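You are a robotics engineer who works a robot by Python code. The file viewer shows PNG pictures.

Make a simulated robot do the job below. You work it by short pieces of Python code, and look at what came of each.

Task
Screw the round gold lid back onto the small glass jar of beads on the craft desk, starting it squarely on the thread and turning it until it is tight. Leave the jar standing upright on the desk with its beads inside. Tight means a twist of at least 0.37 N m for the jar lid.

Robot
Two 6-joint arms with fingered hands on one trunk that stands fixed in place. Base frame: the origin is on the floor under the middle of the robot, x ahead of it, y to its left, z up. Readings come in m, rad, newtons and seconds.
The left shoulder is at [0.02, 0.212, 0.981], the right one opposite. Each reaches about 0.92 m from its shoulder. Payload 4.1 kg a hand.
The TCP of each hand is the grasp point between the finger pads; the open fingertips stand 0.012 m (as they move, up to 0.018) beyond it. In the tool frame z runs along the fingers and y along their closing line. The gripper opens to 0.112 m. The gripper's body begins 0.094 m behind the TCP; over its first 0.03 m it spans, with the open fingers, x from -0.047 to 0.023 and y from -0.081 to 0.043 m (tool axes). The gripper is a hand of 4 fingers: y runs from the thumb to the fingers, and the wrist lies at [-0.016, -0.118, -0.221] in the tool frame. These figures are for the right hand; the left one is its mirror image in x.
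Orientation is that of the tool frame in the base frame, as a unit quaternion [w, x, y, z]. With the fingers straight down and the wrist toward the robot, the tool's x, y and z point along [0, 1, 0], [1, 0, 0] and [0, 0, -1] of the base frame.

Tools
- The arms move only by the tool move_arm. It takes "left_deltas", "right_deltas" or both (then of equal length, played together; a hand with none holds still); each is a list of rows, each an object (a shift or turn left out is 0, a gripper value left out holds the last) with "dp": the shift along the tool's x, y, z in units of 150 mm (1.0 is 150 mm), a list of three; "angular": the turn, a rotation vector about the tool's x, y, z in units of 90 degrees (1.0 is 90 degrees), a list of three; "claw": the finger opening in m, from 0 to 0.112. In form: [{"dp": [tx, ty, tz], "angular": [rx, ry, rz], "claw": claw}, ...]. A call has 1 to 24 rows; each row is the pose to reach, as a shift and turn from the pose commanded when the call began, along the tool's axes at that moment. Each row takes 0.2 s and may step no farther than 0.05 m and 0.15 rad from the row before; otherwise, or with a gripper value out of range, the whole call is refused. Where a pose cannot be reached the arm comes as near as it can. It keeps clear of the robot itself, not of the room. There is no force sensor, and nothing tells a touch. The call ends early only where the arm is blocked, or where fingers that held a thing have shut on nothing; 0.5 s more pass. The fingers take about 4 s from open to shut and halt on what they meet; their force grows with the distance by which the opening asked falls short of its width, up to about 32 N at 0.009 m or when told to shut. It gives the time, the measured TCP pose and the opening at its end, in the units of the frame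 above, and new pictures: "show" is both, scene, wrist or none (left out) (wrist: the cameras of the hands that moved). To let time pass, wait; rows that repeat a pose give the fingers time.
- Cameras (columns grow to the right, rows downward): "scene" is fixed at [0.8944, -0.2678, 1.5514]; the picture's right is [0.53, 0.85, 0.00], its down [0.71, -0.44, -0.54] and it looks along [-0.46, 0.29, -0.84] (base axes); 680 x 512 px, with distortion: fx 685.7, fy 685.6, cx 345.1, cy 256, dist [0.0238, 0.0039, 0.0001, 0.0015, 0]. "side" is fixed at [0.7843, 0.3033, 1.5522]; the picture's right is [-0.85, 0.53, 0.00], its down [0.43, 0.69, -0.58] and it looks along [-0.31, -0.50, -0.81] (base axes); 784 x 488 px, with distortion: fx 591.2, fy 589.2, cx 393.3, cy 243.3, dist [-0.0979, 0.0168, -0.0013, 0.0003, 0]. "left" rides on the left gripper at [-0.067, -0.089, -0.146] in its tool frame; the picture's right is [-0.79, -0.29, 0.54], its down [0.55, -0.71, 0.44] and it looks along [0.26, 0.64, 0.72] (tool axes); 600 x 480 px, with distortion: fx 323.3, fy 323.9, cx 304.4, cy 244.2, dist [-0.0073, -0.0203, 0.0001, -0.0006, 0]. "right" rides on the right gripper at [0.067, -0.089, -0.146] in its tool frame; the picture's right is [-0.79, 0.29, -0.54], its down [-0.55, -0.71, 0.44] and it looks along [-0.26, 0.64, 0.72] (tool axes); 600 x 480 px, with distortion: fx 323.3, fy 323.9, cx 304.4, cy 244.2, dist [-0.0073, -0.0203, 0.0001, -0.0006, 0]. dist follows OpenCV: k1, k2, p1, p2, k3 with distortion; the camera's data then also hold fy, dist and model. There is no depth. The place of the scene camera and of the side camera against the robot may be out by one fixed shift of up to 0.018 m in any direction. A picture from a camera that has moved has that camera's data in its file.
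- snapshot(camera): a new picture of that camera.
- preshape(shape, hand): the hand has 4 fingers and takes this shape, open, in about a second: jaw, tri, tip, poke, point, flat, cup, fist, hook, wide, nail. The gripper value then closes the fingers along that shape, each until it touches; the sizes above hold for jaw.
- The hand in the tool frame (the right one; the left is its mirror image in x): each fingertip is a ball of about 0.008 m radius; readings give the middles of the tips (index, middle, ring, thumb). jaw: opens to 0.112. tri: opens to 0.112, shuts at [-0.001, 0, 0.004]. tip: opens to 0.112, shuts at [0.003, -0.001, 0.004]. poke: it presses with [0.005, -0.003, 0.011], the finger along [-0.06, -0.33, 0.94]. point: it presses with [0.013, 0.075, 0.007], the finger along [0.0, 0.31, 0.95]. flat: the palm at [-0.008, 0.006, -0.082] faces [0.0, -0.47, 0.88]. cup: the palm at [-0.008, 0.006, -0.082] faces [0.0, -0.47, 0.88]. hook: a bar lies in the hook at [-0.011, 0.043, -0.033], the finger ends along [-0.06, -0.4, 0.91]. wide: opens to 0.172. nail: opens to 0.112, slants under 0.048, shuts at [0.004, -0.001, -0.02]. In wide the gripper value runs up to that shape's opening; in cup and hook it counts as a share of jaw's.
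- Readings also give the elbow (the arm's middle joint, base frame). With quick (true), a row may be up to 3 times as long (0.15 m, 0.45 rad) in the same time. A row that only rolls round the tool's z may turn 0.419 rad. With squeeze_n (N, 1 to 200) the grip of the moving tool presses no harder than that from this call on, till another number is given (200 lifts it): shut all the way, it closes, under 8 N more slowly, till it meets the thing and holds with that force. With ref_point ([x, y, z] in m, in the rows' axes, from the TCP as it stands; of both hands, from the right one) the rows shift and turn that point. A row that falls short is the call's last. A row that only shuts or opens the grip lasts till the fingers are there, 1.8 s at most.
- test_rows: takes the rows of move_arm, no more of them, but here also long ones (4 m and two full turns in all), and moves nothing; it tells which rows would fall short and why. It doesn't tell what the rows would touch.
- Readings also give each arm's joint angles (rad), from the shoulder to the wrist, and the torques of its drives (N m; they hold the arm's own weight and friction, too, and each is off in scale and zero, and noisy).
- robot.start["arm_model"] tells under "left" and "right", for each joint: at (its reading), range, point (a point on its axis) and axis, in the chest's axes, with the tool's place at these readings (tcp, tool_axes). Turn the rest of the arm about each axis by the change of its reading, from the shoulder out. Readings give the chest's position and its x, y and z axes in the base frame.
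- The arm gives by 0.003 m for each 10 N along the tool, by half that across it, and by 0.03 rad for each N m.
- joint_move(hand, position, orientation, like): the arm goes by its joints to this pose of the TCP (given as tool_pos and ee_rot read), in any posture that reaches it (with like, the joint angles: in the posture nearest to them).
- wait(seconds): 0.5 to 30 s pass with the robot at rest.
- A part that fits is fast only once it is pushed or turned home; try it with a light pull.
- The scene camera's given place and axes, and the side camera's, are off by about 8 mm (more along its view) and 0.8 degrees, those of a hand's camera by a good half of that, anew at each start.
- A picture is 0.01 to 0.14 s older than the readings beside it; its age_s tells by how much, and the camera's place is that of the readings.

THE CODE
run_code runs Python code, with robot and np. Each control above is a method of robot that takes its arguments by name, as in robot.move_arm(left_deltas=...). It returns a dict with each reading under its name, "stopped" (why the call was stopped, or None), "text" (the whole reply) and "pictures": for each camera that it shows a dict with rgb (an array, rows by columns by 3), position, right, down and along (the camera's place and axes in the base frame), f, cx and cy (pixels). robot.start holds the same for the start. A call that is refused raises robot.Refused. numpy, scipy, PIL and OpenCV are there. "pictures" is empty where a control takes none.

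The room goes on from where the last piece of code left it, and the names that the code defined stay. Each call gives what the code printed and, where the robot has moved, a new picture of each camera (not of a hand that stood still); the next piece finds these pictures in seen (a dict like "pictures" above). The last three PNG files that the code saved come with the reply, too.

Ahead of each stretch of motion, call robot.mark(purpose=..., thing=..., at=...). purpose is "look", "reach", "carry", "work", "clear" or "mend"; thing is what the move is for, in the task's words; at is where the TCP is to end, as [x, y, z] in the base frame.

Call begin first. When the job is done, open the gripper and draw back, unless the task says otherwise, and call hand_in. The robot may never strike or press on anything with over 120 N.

Request:
begin()

```text
The code runs in /workdir/runs/start0.
clock: 0.0
left_tool_pos: [0.5524, 0.2339, 1.0441]
left_ee_rot: [0.0, 0.707, 0.707, 0.0]
left_gripper_width: 0.1115
left_shape: jaw
left_fingertips: [[-0.0119, 0.0631, 0.0039], [0.0108, 0.0641, 0.0041], [0.0342, 0.0639, 0.0005], [-0.0011, -0.0649, 0.0019]]
left_joint angles: [-0.251, 0.267, 0.0, 1.822, -0.808, 0.611, 0.707]
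left_joint torques: [-3.97, -11.23, -0.95, -8.07, -0.94, -0.56, -0.04]
left_elbow: [0.15, 0.3015, 1.3209]
right_tool_pos: [0.517, -0.267, 1.0603]
right_ee_rot: [0.0, 0.707, 0.707, 0.0]
right_gripper_width: 0.1115
right_shape: jaw
right_fingertips: [[0.0124, 0.0633, 0.004], [-0.0104, 0.0641, 0.0039], [-0.0336, 0.0641, 0.0005], [0.0001, -0.0637, 0.0026]]
right_joint angles: [-0.215, 0.148, 0.0, 1.888, -0.74, 0.627, 0.602]
right_joint torques: [-3.92, -10.13, -0.21, -7.62, -0.99, -0.87, 0.01]
right_elbow: [0.1068, -0.3167, 1.3269]
chest position: [0.0001, 0.0003, 0.9805]
chest axes: [[1.0, 0.0, 0.0], [0.0, 1.0, 0.0], [0.0, 0.0, 1.0]]
at 0 s; pictures: scene, right, left, side
```

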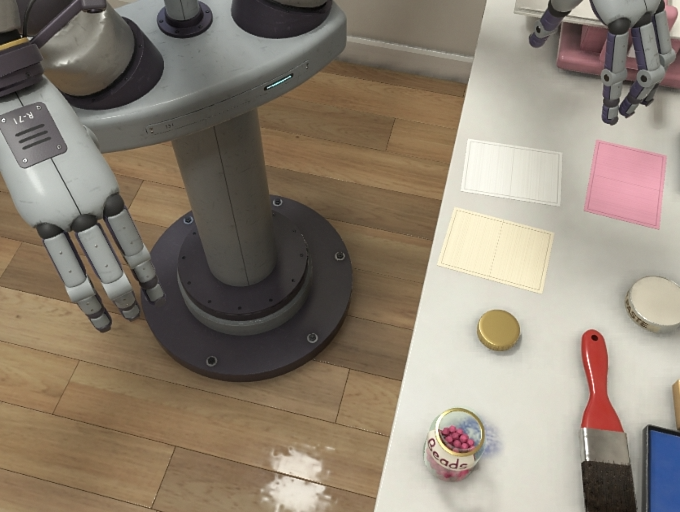

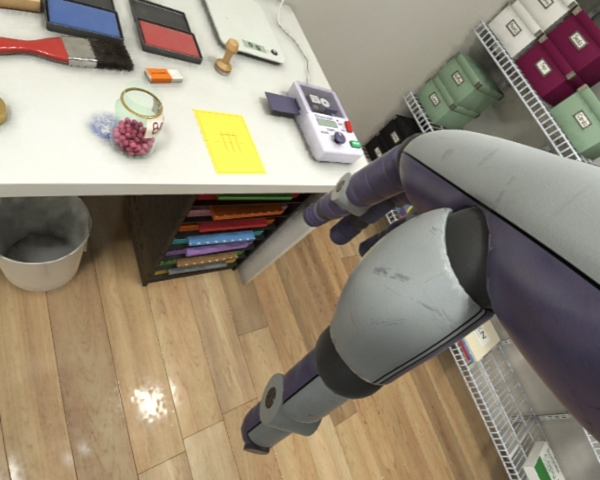

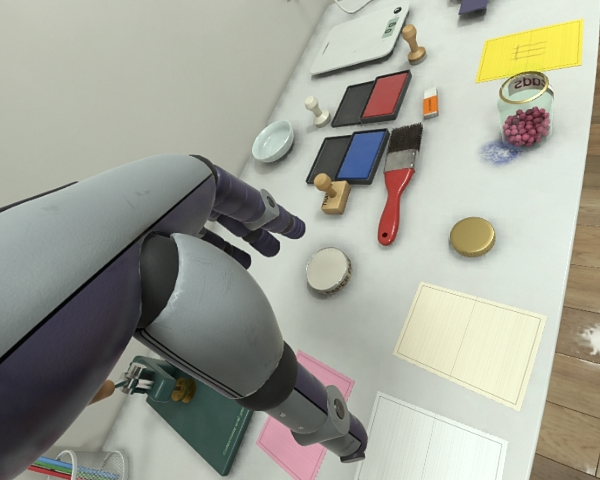

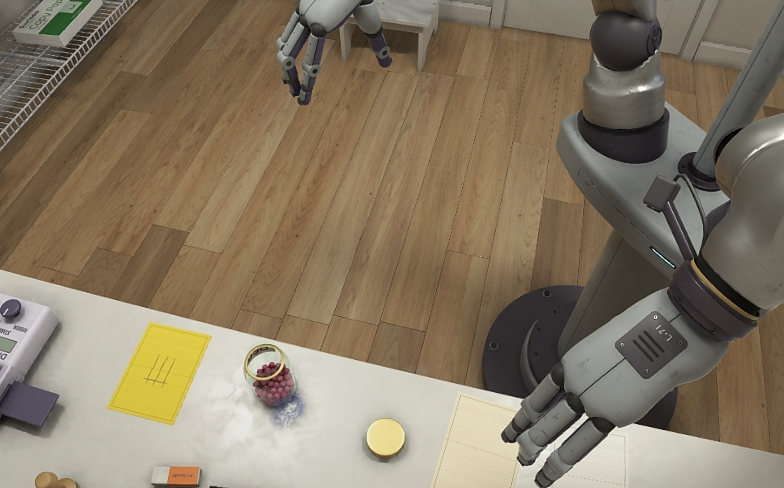

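```python
import json, cv2
from PIL import Image
s=robot.start
print(s.keys())
for k,v in s.items():
    if k not in('pictures','text'): print(k,v)
for c,p in s['pictures'].items():
    print(c,{k:(v if k!='rgb' else v.shape) for k,v in p.items()})
    Image.fromarray(p['rgb']).save(f'start_{c}.png')
def crop(p,x0,y0,x1,y1,k,name=None):
    im=Image.fromarray(p['rgb']).crop((x0,y0,x1,y1)).resize(((x1-x0)*k,(y1-y0)*k),Image.BICUBIC)
    if name: im.save(name)
    return im
P=s['pictures']
crop(P['scene'],400,290,560,500,5,'a.png');crop(P['side'],230,330,420,470,6,'b.png');crop(P['left'],430,50,590,270,5,'c.png')
```

```text
dict_keys(['stopped', 'text', 'clock', 'left_tool_pos', 'left_ee_rot', 'left_gripper_width', 'left_shape', 'left_fingertips', 'left_joint angles', 'left_joint torques', 'left_elbow', 'right_tool_pos', 'right_ee_rot', 'right_gripper_width', 'right_shape', 'right_fingertips', 'right_joint angles', 'right_joint torques', 'right_elbow', 'chest position', 'chest axes', 'pictures', 'arm_model'])
stopped None
clock 0.0
left_tool_pos [0.5524, 0.2339, 1.0441]
left_ee_rot [0.0, 0.707, 0.707, 0.0]
left_gripper_width 0.1115
left_shape jaw
left_fingertips [[-0.0119, 0.0631, 0.0039], [0.0108, 0.0641, 0.0041], [0.0342, 0.0639, 0.0005], [-0.0011, -0.0649, 0.0019]]
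left_joint angles [-0.251, 0.267, 0.0, 1.822, -0.808, 0.611, 0.707]
left_joint torques [-3.97, -11.23, -0.95, -8.07, -0.94, -0.56, -0.04]
left_elbow [0.15, 0.3015, 1.3209]
right_tool_pos [0.517, -0.267, 1.0603]
right_ee_rot [0.0, 0.707, 0.707, 0.0]
right_gripper_width 0.1115
right_shape jaw
right_fingertips [[0.0124, 0.0633, 0.004], [-0.0104, 0.0641, 0.0039], [-0.0336, 0.0641, 0.0005], [0.0001, -0.0637, 0.0026]]
right_joint angles [-0.215, 0.148, 0.0, 1.888, -0.74, 0.627, 0.602]
right_joint torques [-3.92, -10.13, -0.21, -7.62, -0.99, -0.87, 0.01]
right_elbow [0.1068, -0.3167, 1.3269]
chest position [0.0001, 0.0003, 0.9805]
chest axes [[1.0, 0.0, 0.0], [0.0, 1.0, 0.0], [0.0, 0.0, 1.0]]
arm_model {'left': {'at': [-0.25133, 0.26669, 0.0, 1.82265, -0.80791, 0.61139, 0.70703], 'range': [[-2.25147, 2.25147], [-1.46608, 2.05949], [0.0, 0.0], [0.03491, 2.56563], [-2.86234, 2.86234], [-2.00713, 2.00713], [-3.00197, 3.00197]], 'point': [[0.02, 0.1566, -0.1514], [0.02, 0.2119, 0.0], [0.0485, 0.242, 0.1037], [0.1489, 0.3007, 0.3397], [0.242, 0.2738, 0.3357], [0.4351, 0.2501, 0.2854], [0.4772, 0.2501, 0.2295]], 'axis': [[0.0, 0.3429, 0.9394], [0.2488, 0.9098, -0.3321], [0.0, 0.0, 0.0], [0.2488, 0.9098, -0.3321], [-0.8413, 0.3729, 0.3914], [0.5189, 0.7603, 0.3909], [-0.6017, 0.0, 0.7987]], 'slides': [False, False, False, False, False, False, False], 'tcp': [0.5533, 0.2336, 0.064], 'tool_axes': [[0.0, 1.0, 0.0], [1.0, 0.0, -0.0001], [-0.0001, 0.0, -1.0]]}, 'right': {'at': [-0.21415, 0.14783, 0.0, 1.8888, -0.74072, 0.62605, 0.60301], 'range': [[-2.25147, 2.25147], [-1.46608, 2.05949], [0.0, 0.0], [0.03491, 2.56563], [-2.86234, 2.86234], [-2.00713, 2.00713], [-3.00197, 3.00197]], 'point': [[0.02, -0.1566, -0.1514], [0.02, -0.2119, 0.0], [0.0361, -0.2465, 0.105], [0.1087, -0.3182, 0.3474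], [0.2031, -0.2962, 0.3471], [0.3981, -0.2843, 0.3003], [0.4402, -0.2843, 0.2444]], 'axis': [[0.0, 0.3429, -0.9394], [-0.2126, 0.9179, 0.3351], [0.0, 0.0, 0.0], [-0.2126, 0.9179, 0.3351], [0.8731, 0.3324, -0.3567], [-0.453, 0.8237, -0.3412], [0.6018, 0.0001, -0.7987]], 'slides': [False, False, False, False, False, False, False], 'tcp': [0.5163, -0.2678, 0.0789], 'tool_axes': [[-0.0001, 1.0, 0.0001], [1.0, 0.0001, 0.0], [0.0, 0.0001, -1.0]]}}
scene {'position': array([ 0.8944, -0.2678,  1.5514]), 'right': array([0.5261, 0.8504, 0.    ]), 'down': array([ 0.7141, -0.4417, -0.5431]), 'along': array([-0.4618,  0.2857, -0.8397]), 'f': 685.7, 'cx': 345.1, 'cy': 256.0, 'fy': 685.6, 'dist': array([0.0238, 0.0039, 0.0001, 0.0015, 0.    ]), 'model': 'radial', 'age_s': 0.073, 'rgb': (512, 680, 3)}
right {'position': array([ 0.4261, -0.2008,  1.206 ]), 'right': array([ 0.2848, -0.7934,  0.5379]), 'down': array([-0.7102, -0.5515, -0.4375]), 'along': array([ 0.6438, -0.2575, -0.7205]), 'f': 323.3, 'cx': 304.4, 'cy': 244.2, 'fy': 323.9, 'dist': array([-0.0073, -0.0203,  0.0001, -0.0006,  0.    ]), 'model': 'radial', 'age_s': 0.053, 'rgb': (480, 600, 3)}
left {'position': array([0.4639, 0.1657, 1.1906]), 'right': array([-0.2859, -0.7925, -0.5388]), 'down': array([-0.7107,  0.5525, -0.4355]), 'along': array([ 0.6429,  0.2584, -0.721 ]), 'f': 323.3, 'cx': 304.4, 'cy': 244.2, 'fy': 323.9, 'dist': array([-0.0073, -0.0203,  0.0001, -0.0006,  0.    ]), 'model': 'radial', 'age_s': 0.024, 'rgb': (480, 600, 3)}
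side {'position': array([0.7843, 0.3033, 1.5522]), 'right': array([-0.8511,  0.525 ,  0.    ]), 'down': array([ 0.4258,  0.6903, -0.585 ]), 'along': array([-0.3071, -0.4979, -0.811 ]), 'f': 591.2, 'cx': 393.3, 'cy': 243.3, 'fy': 589.2, 'dist': array([-0.0979,  0.0168, -0.0013,  0.0003,  0.    ]), 'model': 'radial', 'age_s': 0.095, 'rgb': (488, 784, 3)}
at 0 s; pictures: a.png, b.png, c.png
```

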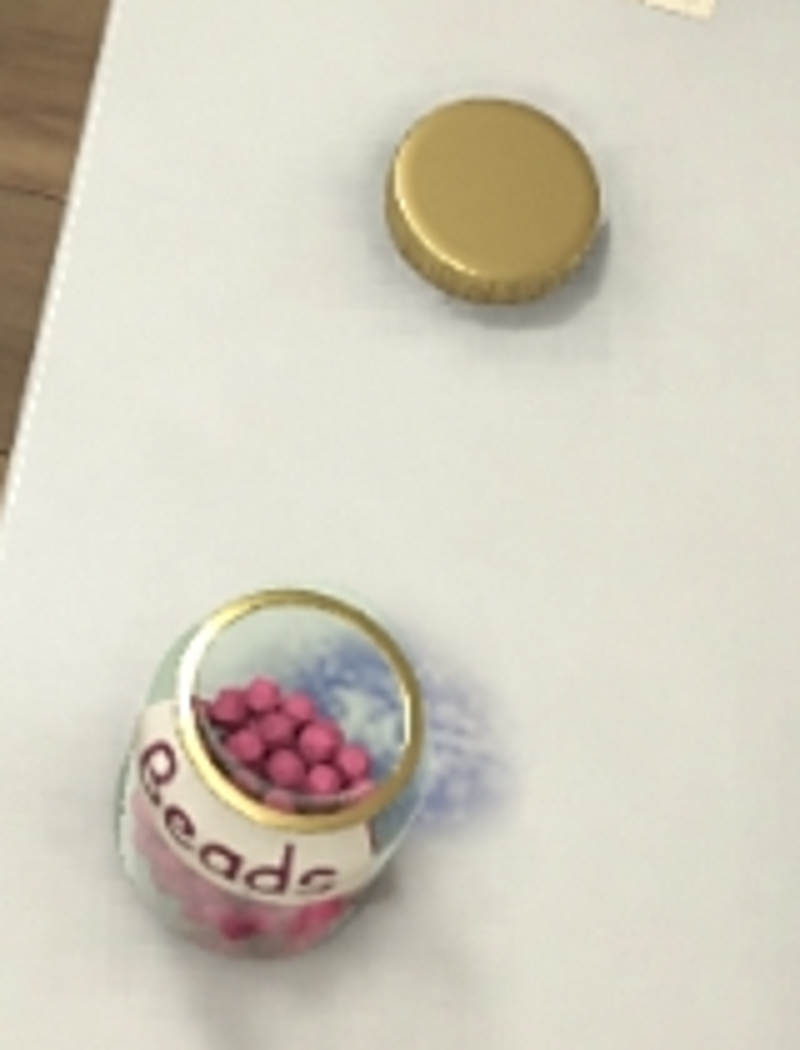

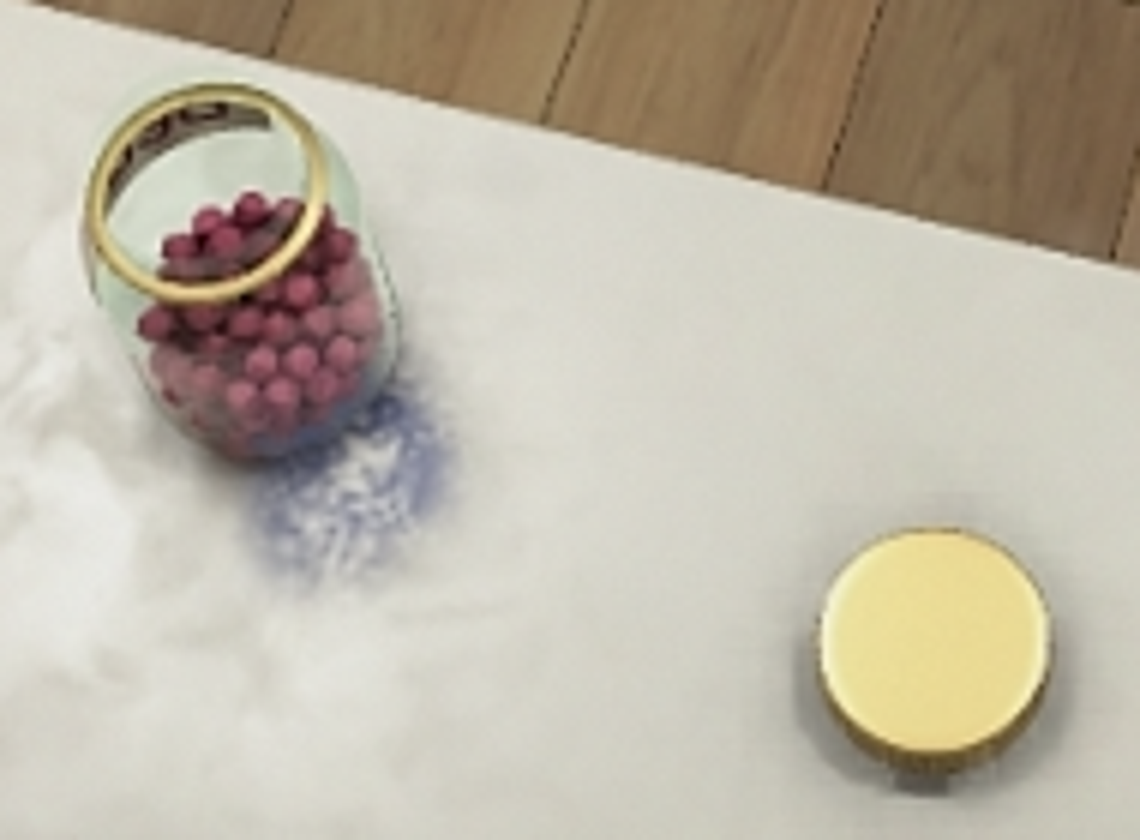

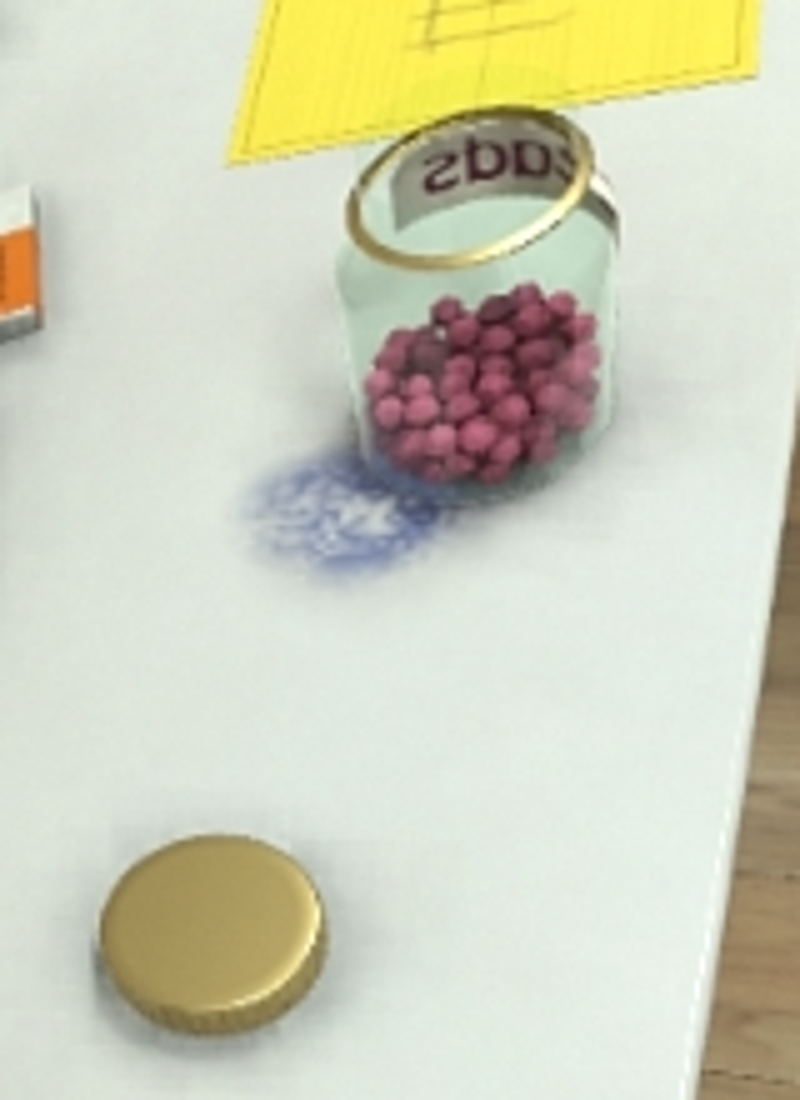

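```python
from scipy.spatial.transform import Rotation as Rot
from scipy.optimize import least_squares
np.set_printoptions(precision=4,suppress=True,linewidth=160)
def camR(p):
    R=np.array([p['right'],p['down'],p['along']]).T
    u,_,vt=np.linalg.svd(R); return u@vt
def Kof(p): return np.array([[p['f'],0,p['cx']],[0,p.get('fy',p['f']),p['cy']],[0,0,1.]])
def proj(p,X):
    X=np.atleast_2d(X).astype(float)
    Xc=(X-p['position'])@camR(p)
    uv,_=cv2.projectPoints(Xc,np.zeros(3),np.zeros(3),Kof(p),np.array(p['dist'],float))
    return uv[:,0]
def ray(p,uv):
    n=cv2.undistortPoints(np.array(uv,float).reshape(1,1,2),Kof(p),np.array(p['dist'],float))[0,0]
    d=camR(p)@np.array([n[0],n[1],1]); return np.array(p['position'],float),d/np.linalg.norm(d)
def tri(obs):
    A=np.zeros((3,3));b=np.zeros(3);rs=[ray(p,uv) for p,uv in obs]
    for o,d in rs:
        M=np.eye(3)-np.outer(d,d);A+=M;b+=M@o
    X=np.linalg.solve(A,b)
    return X,np.array([np.linalg.norm(np.cross(X-o,d)) for o,d in rs])
def onz(p,uv,z):
    o,d=ray(p,uv); return o+d*(z-o[2])/d[2]
print('ring',tri([(P['scene'],(400+301/5,290+711/5)),(P['side'],(230+208/6,330+193/6)),(P['left'],(430+470/5,50+188/5)),(P['right'],(141,103))]))
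print('lid',tri([(P['scene'],(400+496/5,290+188/5)),(P['side'],(230+934/6,330+641/6)),(P['left'],(430+212/5,50+922/5))]))
crop(P['right'],80,60,300,200,5,'a.png')
crop(P['scene'],420,120,680,310,4,'b.png')
crop(P['left'],240,260,580,480,3,'c.png')
```

```text
ring (array([ 0.7604, -0.0432,  0.8685]), array([0.0048, 0.0009, 0.0042, 0.0062]))
lid (array([0.6682, 0.0961, 0.7962]), array([0.0016, 0.0002, 0.0015]))
at 0 s; pictures: a.png, b.png, c.png
```

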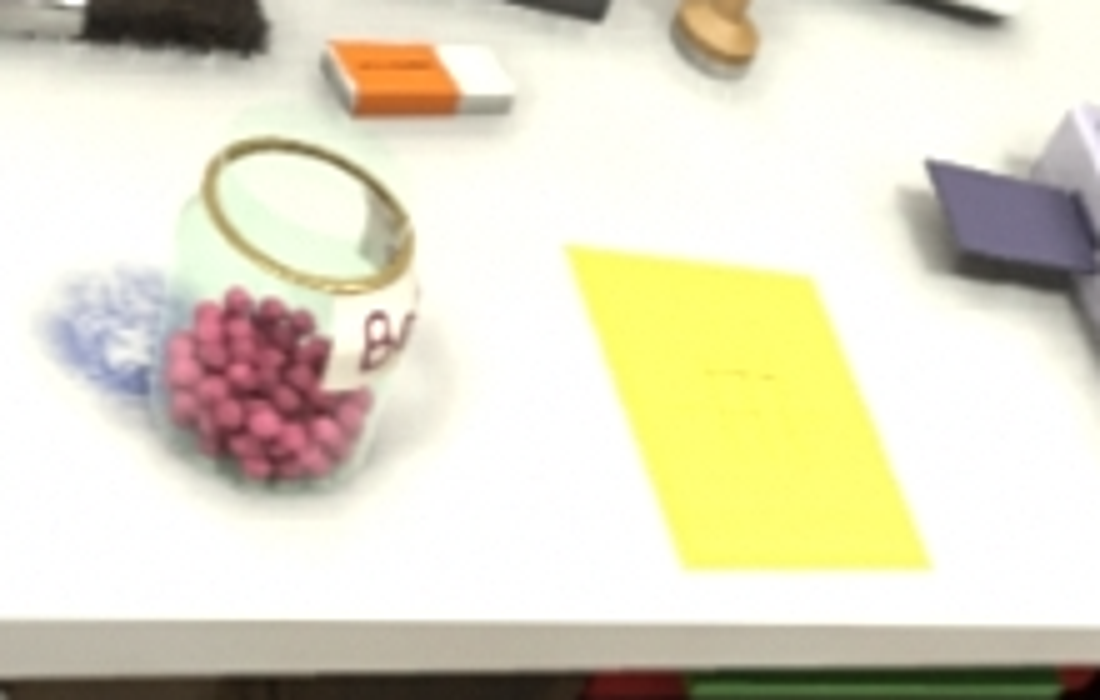

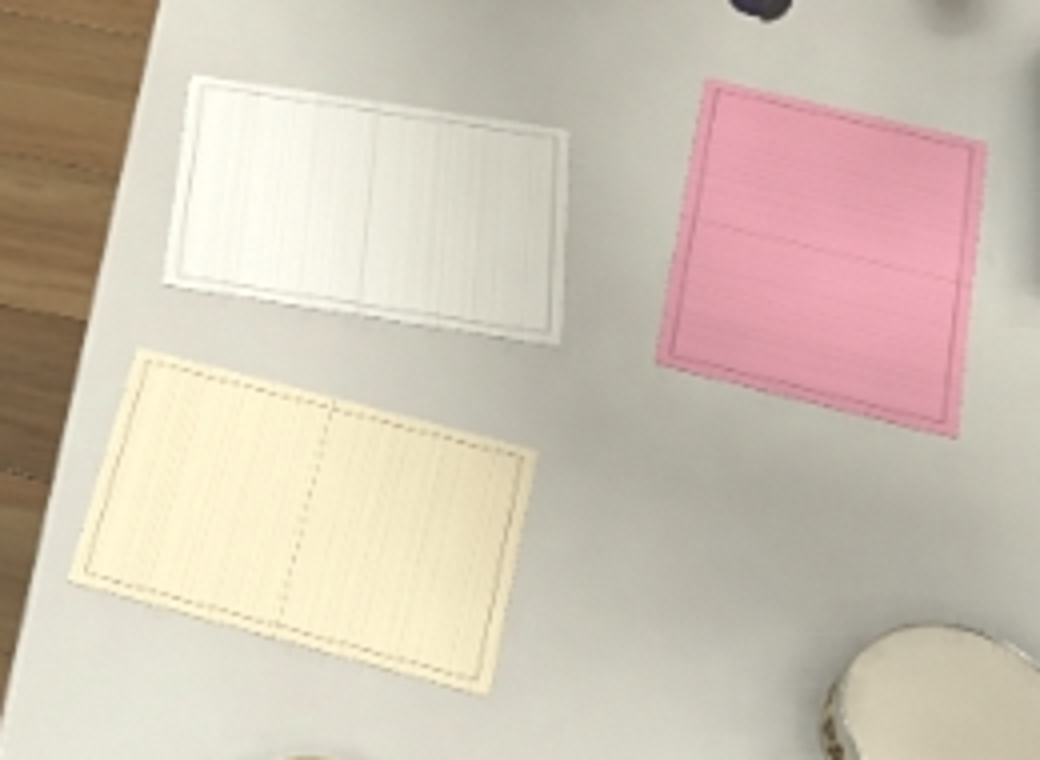

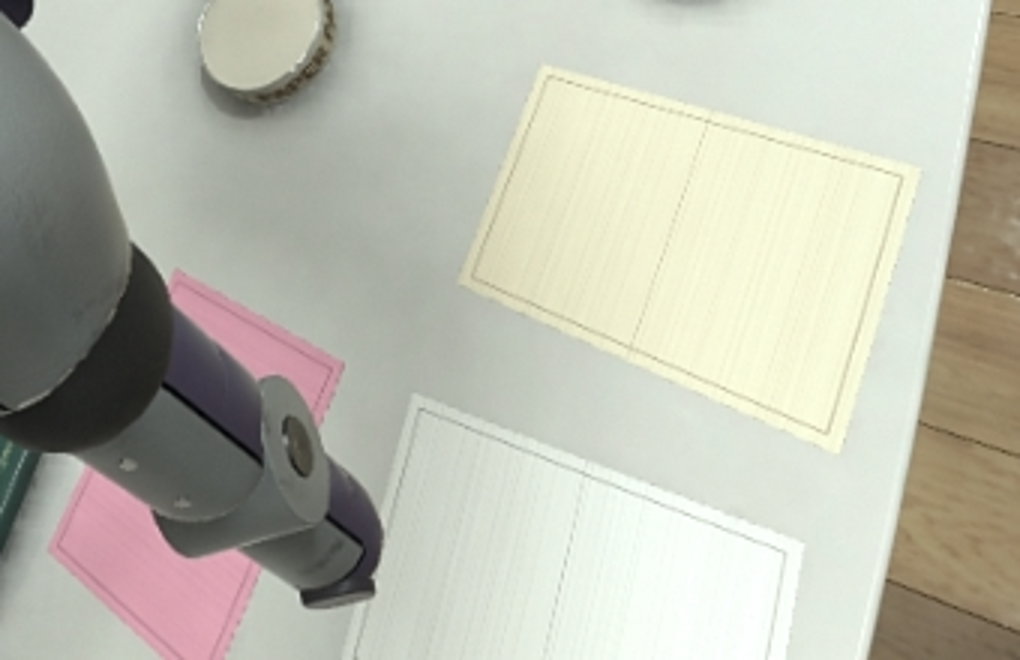

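```python
crop(P['side'],0,280,260,488,4,'a.png')
crop(P['side'],420,350,660,488,5,'b.png')
crop(P['left'],360,0,600,260,4,'c.png')
```

```text
at 0 s; pictures: a.png, b.png, c.png
```

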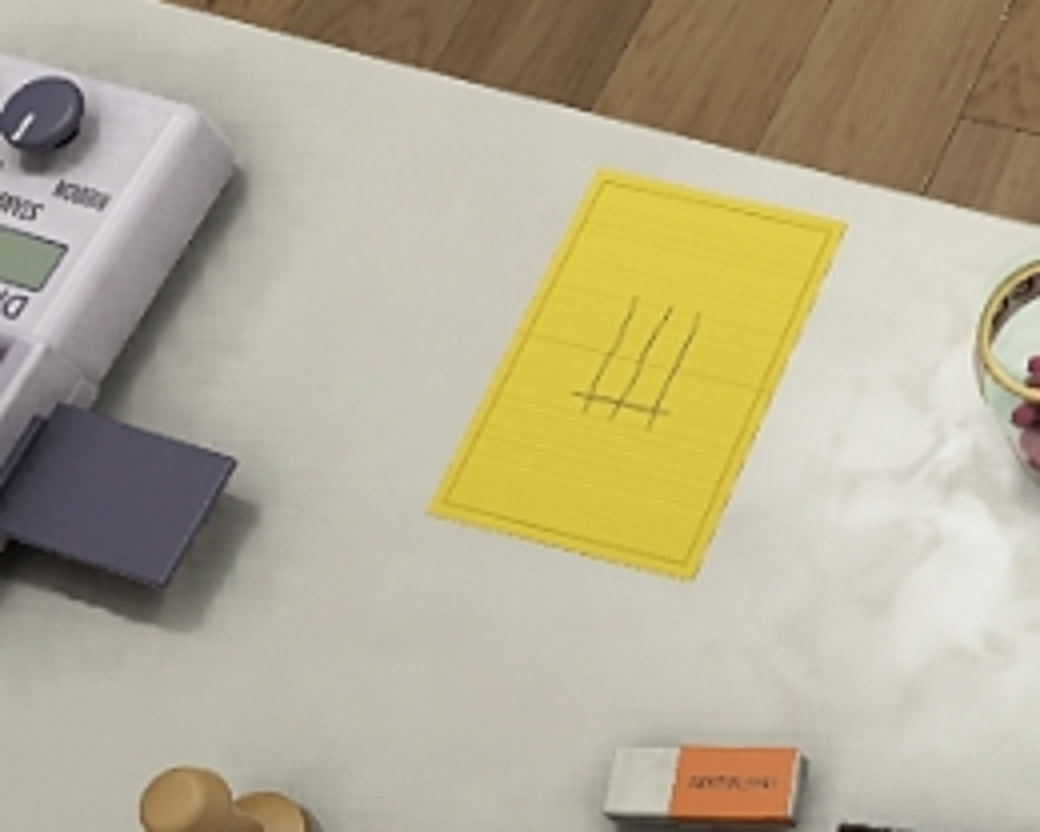

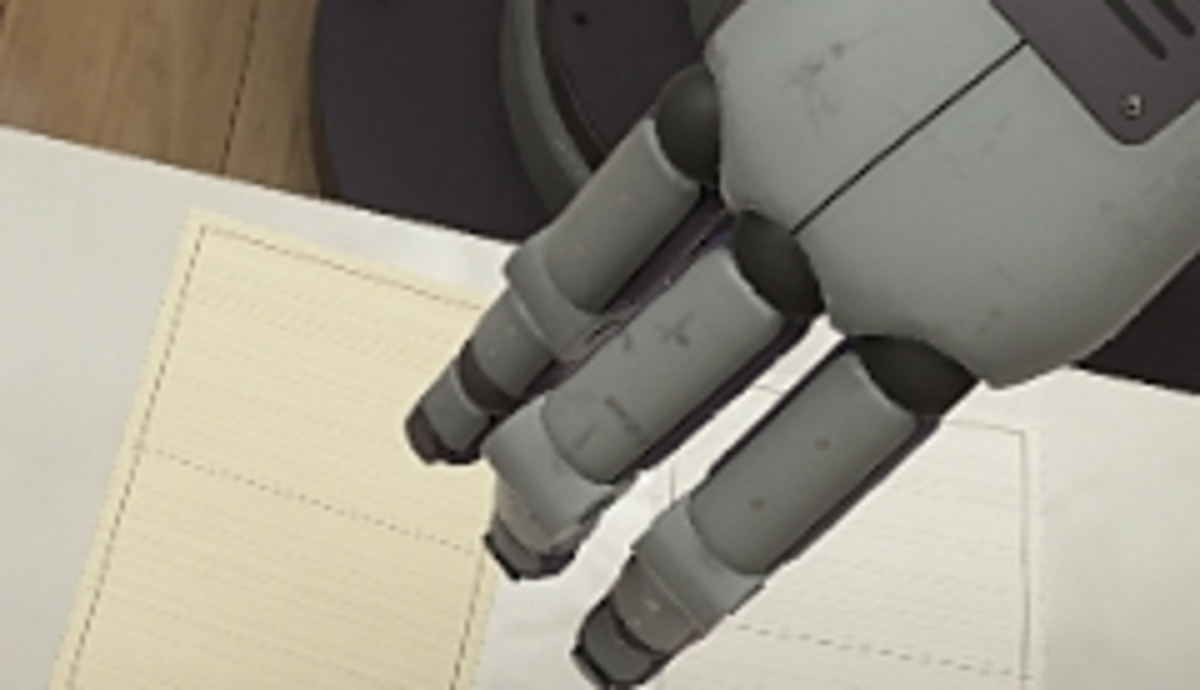

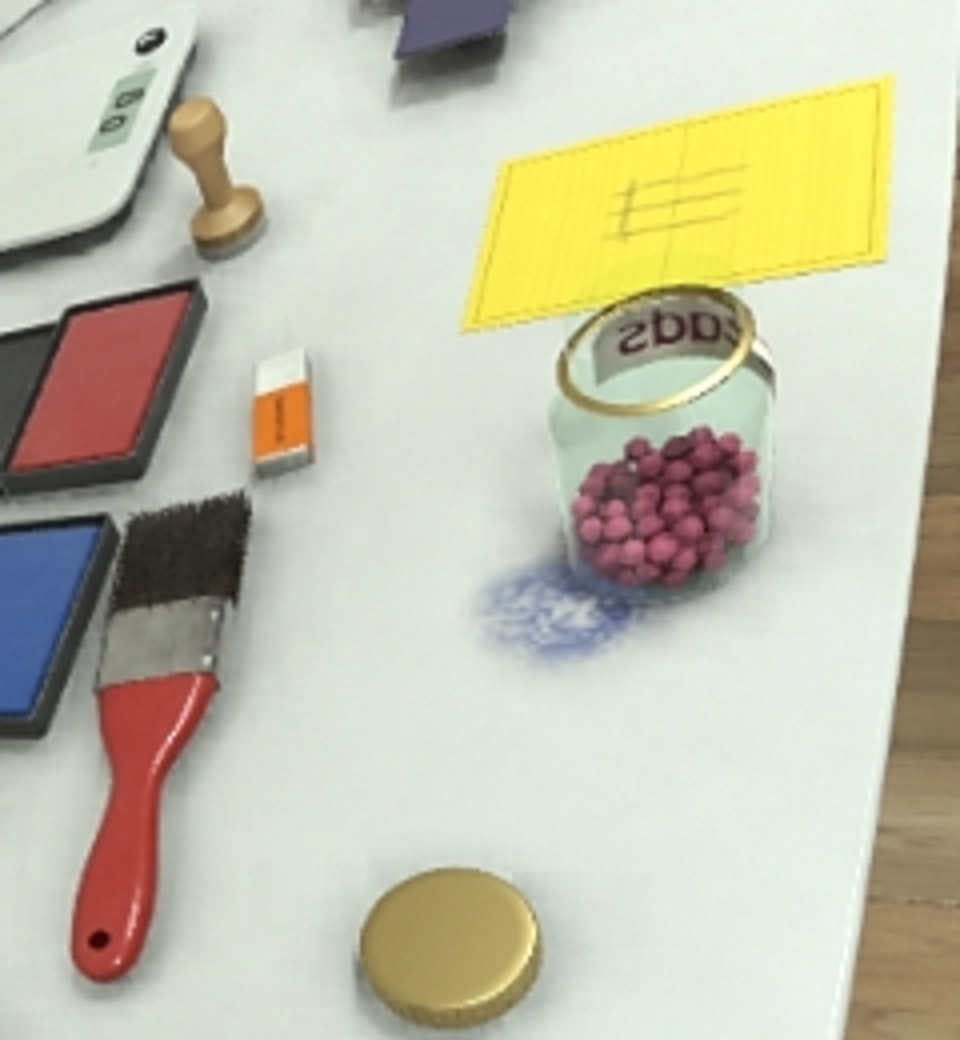

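```python
def quatR(q): return Rot.from_quat([q[1],q[2],q[3],q[0]]).as_matrix()
def tipsW(r,h): return np.array(r[h+'_tool_pos'])+np.array(r[h+'_fingertips'])@quatR(r[h+'_ee_rot']).T
from PIL import ImageDraw
def cropm(p,x0,y0,x1,y1,k,name=None,pts=(),lines=(),gain=None):
    im=crop(p,x0,y0,x1,y1,k)
    d=ImageDraw.Draw(im)
    for X in pts:
        for u,v in proj(p,X):
            a,b=(u+.5-x0)*k,(v+.5-y0)*k
            d.line([a-5,b,a+5,b],fill=(255,0,0));d.line([a,b-5,a,b+5],fill=(255,0,0))
    for L in lines:
        uv=(proj(p,L)+.5-[x0,y0])*k
        d.line([tuple(t) for t in uv],fill=(255,0,0))
    if name: im.save(name)
    return im
def sheet(ims,name):
    W=sum(i.width for i in ims);H=max(i.height for i in ims);o=Image.new('RGB',(W,H));x=0
    for i in ims:o.paste(i,(x,0));x+=i.width
    o.save(name)
tl,tr=tipsW(s,'left'),tipsW(s,'right')
sheet([cropm(P['scene'],60,240,180,345,6,pts=[tr]),cropm(P['scene'],520,10,670,135,5,pts=[tl])],'a.png')
sheet([cropm(P['side'],270,20,400,115,6,pts=[tr]),cropm(P['side'],490,400,590,488,6,pts=[tl])],'b.png')
for c in('scene','side'): print(c,proj(P[c],tr),proj(P[c],tl))
sheet([cropm(P['right'],220,170,420,470,3,pts=[tr]),cropm(P['left'],200,170,400,470,3,pts=[tl])],'c.png')
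```

```text
scene [[157.8966 303.1069]
 [132.1221 316.7615]
 [103.591  328.3872]
 [ 88.2086 203.4825]] [[611.8668 119.7742]
 [629.1636 111.8617]
 [647.2286 100.3827]
 [537.5731  42.3776]]
side [[299.104  100.0575]
 [290.7655  90.3424]
 [282.7581  78.5534]
 [380.181   61.1063]] [[509.1421 439.2247]
 [524.2964 461.8244]
 [542.5676 484.0328]
 [624.6343 374.978 ]]
at 0 s; pictures: a.png, b.png, c.png
```

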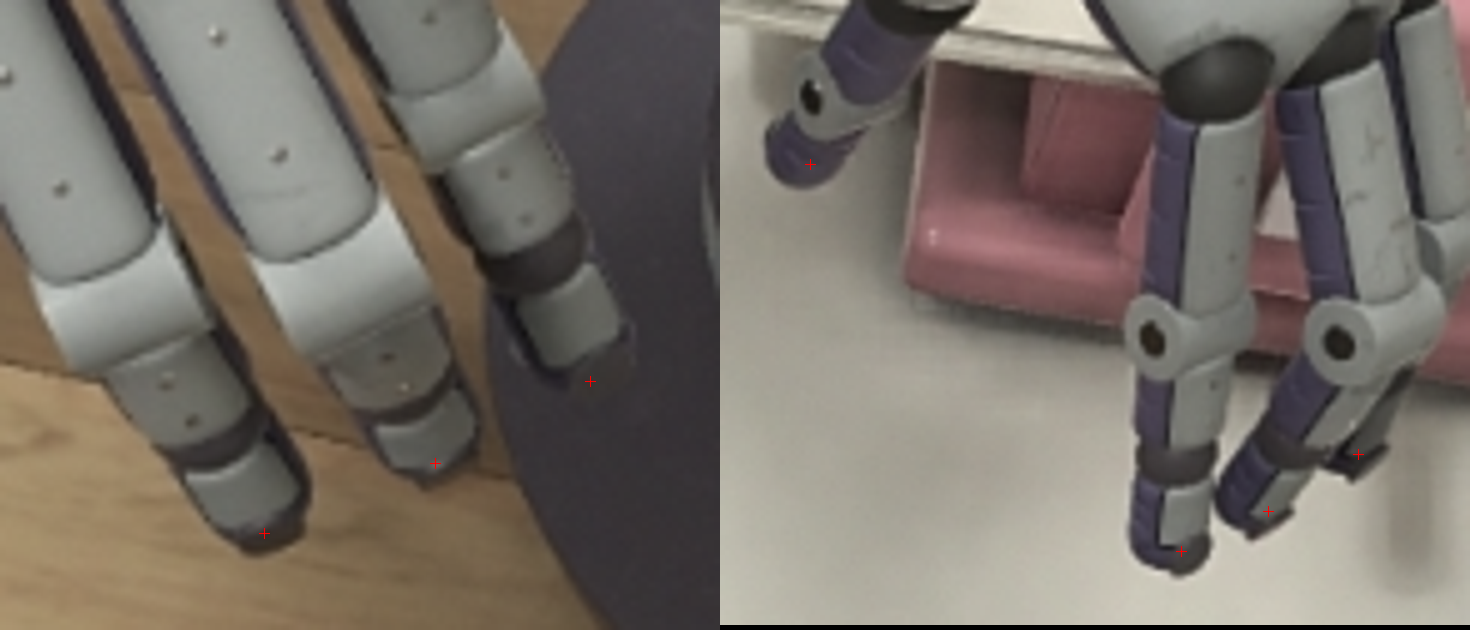

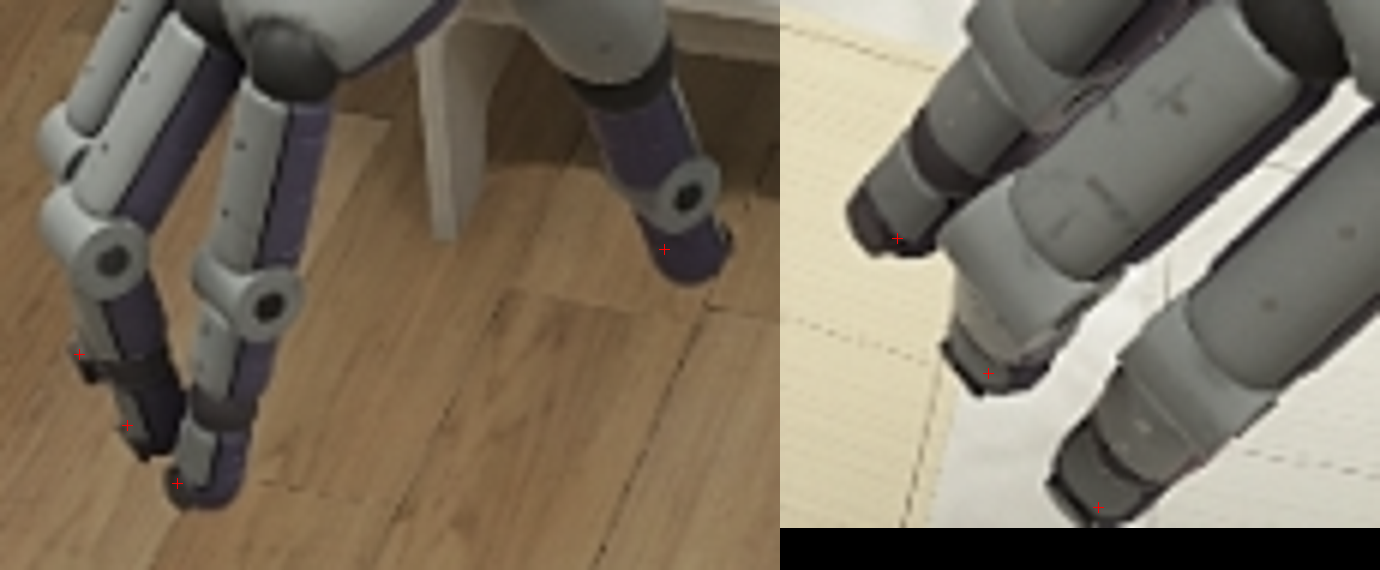

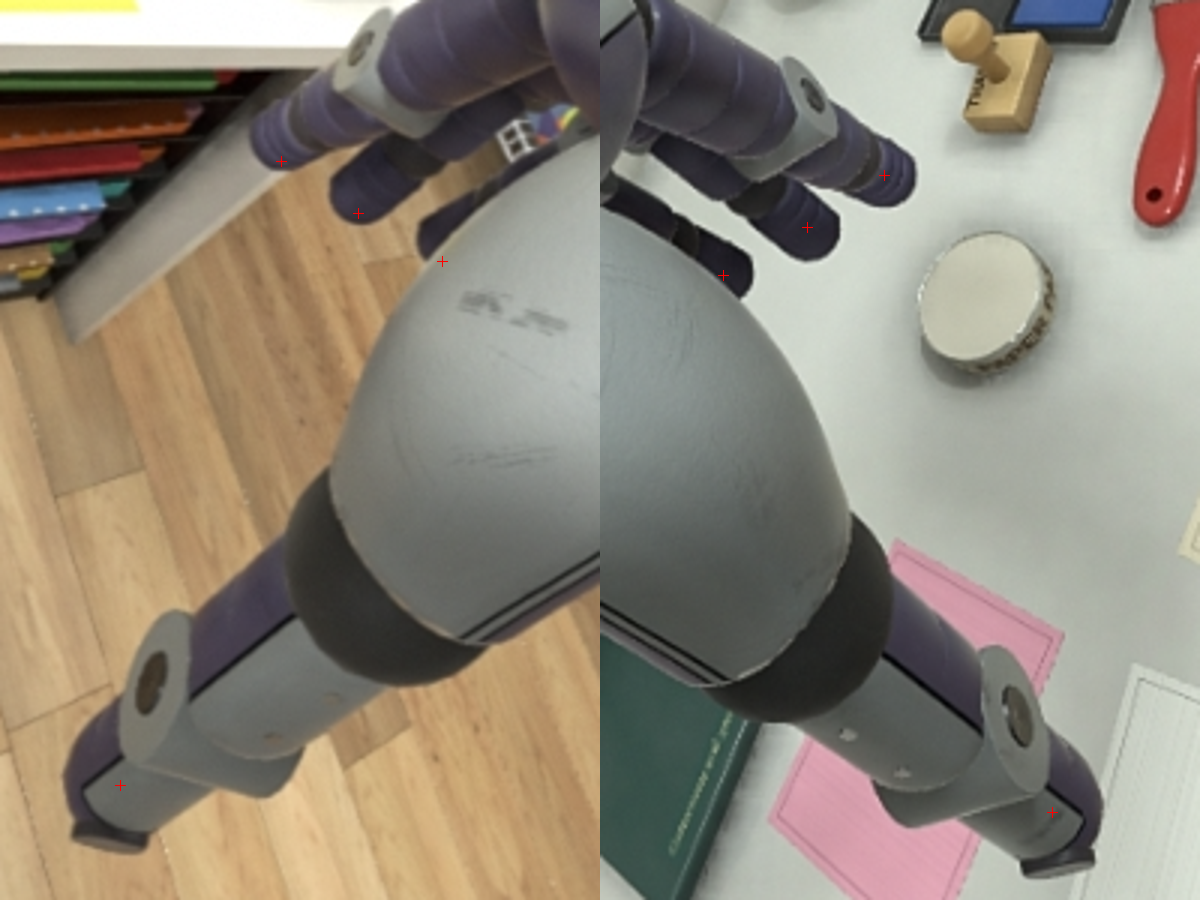

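```python
def cp(x0,y0,k,a,b): return (x0+a/k-.5,y0+b/k-.5)
V={c+'0':(c,P[c]) for c in P}   # views
OBS=[] # (view,name,uv,sigma)
def add(v,x0,y0,k,d,sg=.5):
    for n,(a,b) in d.items(): OBS.append((v,n,cp(x0,y0,k,a,b),sg))
add('side0',0,280,4,dict(dY1=(601,167),dY2=(848,224),dY3=(694,581),dY4=(428,513),T1=(237,459),T2=(163,585)))
add('left0',360,0,4,dict(dY1=(895,74),dY2=(886,261),dY3=(461,332),dY4=(502,163),T2=(394,56),hole=(98,939)))
add('right0',80,60,5,dict(dY3=(564,244),dY4=(810,277),dY1=(935,570),dY2=(684,571),T2=(925,159),T1=(953,249)))
add('scene0',420,120,4,dict(dC1=(139,348),dC2=(539,451),dC3=(489,695),dC4=(68,580),dW3=(560,346),dW4=(163,284),dW1=(191,75),dW2=(570,131),dK2=(988,142),dK3=(958,438),dK4=(655,362),dK1=(706,79)))
add('left0',240,260,3,dict(dC3=(543,65),dC4=(921,169),dC1=(839,454),dC2=(458,283),dW3=(414,394),dW4=(804,543),dK3=(177,268),dK4=(345,364),dK2=(48,549)))
add('side0',420,350,5,dict(dC4=(192,208)));add('side0',420,350,5,dict(dW1=(1040,421)),1.)
add('scene0',0,0,1,dict(hole=(594.7,338.2)),1.)
add('scene0',400,290,5,dict(ring=(301,711),lid=(496,188)),.8)
add('side0',230,330,6,dict(ring=(208,193),lid=(934,641)),.8)
add('left0',430,50,5,dict(ring=(470,188),lid=(212,922)),.8)
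add('right0',80,60,5,dict(ring=(308,215)),.8)
FIX={f'L0_{i}':tl[i] for i in range(4)};FIX.update({f'R0_{i}':tr[i] for i in range(4)})
add('scene0',520,10,5,dict(L0_0=(450,535),L0_3=(83,152),L0_1=(532,500)),2)
add('scene0',60,240,6,dict(R0_0=(568,345),R0_1=(420,435),R0_2=(252,497)),2.5)
add('side0',270,20,6,dict(R0_0=(205,475),R0_3=(690,247)),1.5)
add('side0',490,400,6,dict(L0_0=(115,212),L0_1=(220,350),L0_2=(325,480)),2.5)
add('right0',220,170,3,dict(R0_0=(282,140),R0_1=(362,192),R0_3=(115,780)),2.5)
add('left0',200,170,3,dict(L0_0=(285,175),L0_1=(208,228),L0_3=(452,805)),2.5)
CAMS=['scene','side','left','right'];COR={c:np.zeros(6) for c in CAMS}
def fix(c,p,cor=None):
    e=COR[c] if cor is None else cor
    R=camR(p);R2=R@Rot.from_rotvec(e[3:]).as_matrix();q=dict(p)
    q['position']=np.array(p['position'])+R@e[:3];q['right'],q['down'],q['along']=R2.T
    return q
def BA(verbose=True):
    global DZ,PT
    names=sorted({o[1] for o in OBS if o[1] not in FIX})
    X0=[]
    for n in names:
        ob=[(V[v][1],uv) for v,m,uv,_ in OBS if m==n]
        X0.append(tri(ob)[0] if len(ob)>1 and n[0]!='d' else onz(*ob[0],.783))
    def un(x): return {c:x[6*i:6*i+6] for i,c in enumerate(CAMS)},x[24],dict(zip(names,x[25:].reshape(-1,3)))
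    byv={v:[o for o in OBS if o[0]==v] for v in V}
    def res(x):
        cor,dz,pt=un(x);pt.update(FIX);r=[]
        for v,os_ in byv.items():
            if not os_: continue
            c,p=V[v];q=fix(c,p,cor[c])
            r+=list(((proj(q,np.array([pt[o[1]] for o in os_]))-np.array([o[2] for o in os_]))/np.array([[o[3]] for o in os_])).ravel())
        for c in CAMS:
            sg=[.008,.008,.011,.009,.009,.009] if c in('scene','side') else [.0025,.0025,.0035,.005,.005,.005]
            r+=list(cor[c]/sg)
        r+=[(pt[n][2]-dz)/.0003 for n in names if n[0]=='d']
        return np.array(r)
    sol=least_squares(res,np.r_[np.zeros(24),.783,np.ravel(X0)],x_scale=.01,loss='soft_l1',f_scale=2)
    cor,DZ,PT=un(sol.x);COR.update(cor)
    sd=np.sqrt(np.diag(np.linalg.inv(sol.jac.T@sol.jac)));_,sdz,sp=un(sd)
    print('cost',sol.cost,'n',len(sol.fun),'desk',DZ,sdz)
    for c in CAMS: print(c,COR[c])
    for n in names:
        if verbose or n[0]!='d':print(n,PT[n],sp[n])
    i=0
    for v,os_ in byv.items():
        for o in os_:
            if np.hypot(*sol.fun[i:i+2])>2: print('big',v,o[1],sol.fun[i:i+2]*o[3])
            i+=2
BA()
Q={c:fix(c,P[c]) for c in P}
for c,uvs in dict(scene=[(420+161/4,120),(420+2/4,120+735/4),(376,511)],side=[(155/4,280),(260,280+225/4),(420,350+127/5)],right=[(80,60+619/5),(300,60+626/5)]).items():
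    for uv in uvs: print(c,'edge',onz(Q[c],uv,DZ))
```

```text
cost 13.835921787441233 n 172 desk 0.7829882407954352 0.0016763607992221654
scene [-0.0004  0.0021 -0.0004 -0.0026  0.0051 -0.0054]
side [-0.0002  0.0061 -0.0031  0.0049 -0.0053 -0.0068]
left [-0.0003 -0.0004 -0.0024 -0.0003 -0.0013 -0.0067]
right [-0.0002  0.0022  0.005  -0.0114  0.0019  0.0006]
T1 [ 1.0284 -0.1734  0.8038] [0.0023 0.0018 0.0023]
T2 [ 1.0618 -0.1409  0.8054] [0.0024 0.0017 0.0022]
dC1 [0.4879 0.1675 0.783 ] [0.001  0.0009 0.0017]
dC2 [0.5939 0.2574 0.783 ] [0.0011 0.0011 0.0017]
dC3 [0.6586 0.1803 0.783 ] [0.0011 0.001  0.0017]
dC4 [0.553  0.0907 0.783 ] [0.0009 0.0008 0.0017]
dK1 [0.497  0.4224 0.783 ] [0.0015 0.0018 0.0017]
dK2 [0.5738 0.4884 0.783 ] [0.0013 0.0019 0.0017]
dK3 [0.6637 0.382  0.783 ] [0.0013 0.0015 0.0017]
dK4 [0.5861 0.3169 0.783 ] [0.0011 0.0013 0.0017]
dW1 [0.3953 0.2603 0.783 ] [0.0014 0.0014 0.0017]
dW2 [0.4901 0.3624 0.783 ] [0.0014 0.0016 0.0017]
dW3 [0.5634 0.2937 0.783 ] [0.0011 0.0012 0.0017]
dW4 [0.4698 0.1919 0.783 ] [0.001  0.001  0.0017]
dY1 [ 0.8845 -0.2347  0.783 ] [0.0018 0.0015 0.0017]
dY2 [ 0.8118 -0.1648  0.7829] [0.0015 0.0013 0.0017]
dY3 [ 0.9075 -0.0647  0.783 ] [0.0017 0.0012 0.0017]
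dY4 [ 0.9803 -0.1339  0.783 ] [0.0021 0.0014 0.0017]
hole [0.7437 0.1868 0.7965] [0.0014 0.0011 0.0021]
lid [0.672  0.0963 0.7959] [0.0011 0.0009 0.0019]
ring [ 0.7648 -0.0452  0.8636] [0.0011 0.0009 0.0015]
big right0 T1 [ 1.2535 -0.1376]
scene edge [0.36   0.2736 0.783 ]
scene edge [0.5902 0.0386 0.783 ]
scene edge [ 0.7723 -0.1478  0.783 ]
side edge [ 1.0195 -0.3999  0.783 ]
side edge [ 0.7509 -0.1268  0.783 ]
side edge [0.5846 0.0441 0.783 ]
right edge [ 0.6625 -0.042   0.783 ]
right edge [ 0.9162 -0.302   0.783 ]
at 0 s; pictures: none, as the robot has not moved
```

```python
def avg(c,n=6):
    ps=[robot.snapshot(camera=c) for _ in range(n)]
    ps=[p['pictures'][c] for p in ps];q=dict(ps[-1]);q['f32']=np.mean([p['rgb'].astype(float) for p in ps],0);q['rgb']=q['f32'].round().astype(np.uint8);return q
A={c:fix(c,avg(c)) for c in CAMS}
def circ(c,r,z=None,n=60):
    t=np.linspace(0,2*np.pi,n);return np.c_[c[0]+r*np.cos(t),c[1]+r*np.sin(t),np.full(n,c[2] if z is None else z)]
def green(p,g=12):
    f=p['f32'];x=f[...,1]-f[...,0];q=dict(p);q['rgb']=np.repeat(np.clip(100+g*x,0,255).astype(np.uint8)[...,None],3,2);return q
J=PT['ring'].copy();L=PT['lid'].copy()
box=dict(scene=(410,385,500,490),side=(230,325,310,415),left=(485,55,570,160),right=(100,70,180,165))
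sheet([cropm(green(A[c]),*box[c],5) for c in CAMS],'a.png')
ls=[circ(J,.0245),circ(J,.031,DZ),circ(J,.031,DZ+.065),circ(J,.023,DZ+.096)]
sheet([cropm(A[c],*box[c],5,lines=ls) for c in CAMS],'b.png')
bl=dict(scene=(470,302,530,360),side=(358,410,414,468),left=(443,208,503,266))
sheet([cropm(A[c],*bl[c],9,lines=[circ(L,.026),circ(L,.026,DZ)]) for c in bl],'c.png')
```

```text
at 0 s; pictures: a.png, b.png, c.png
```

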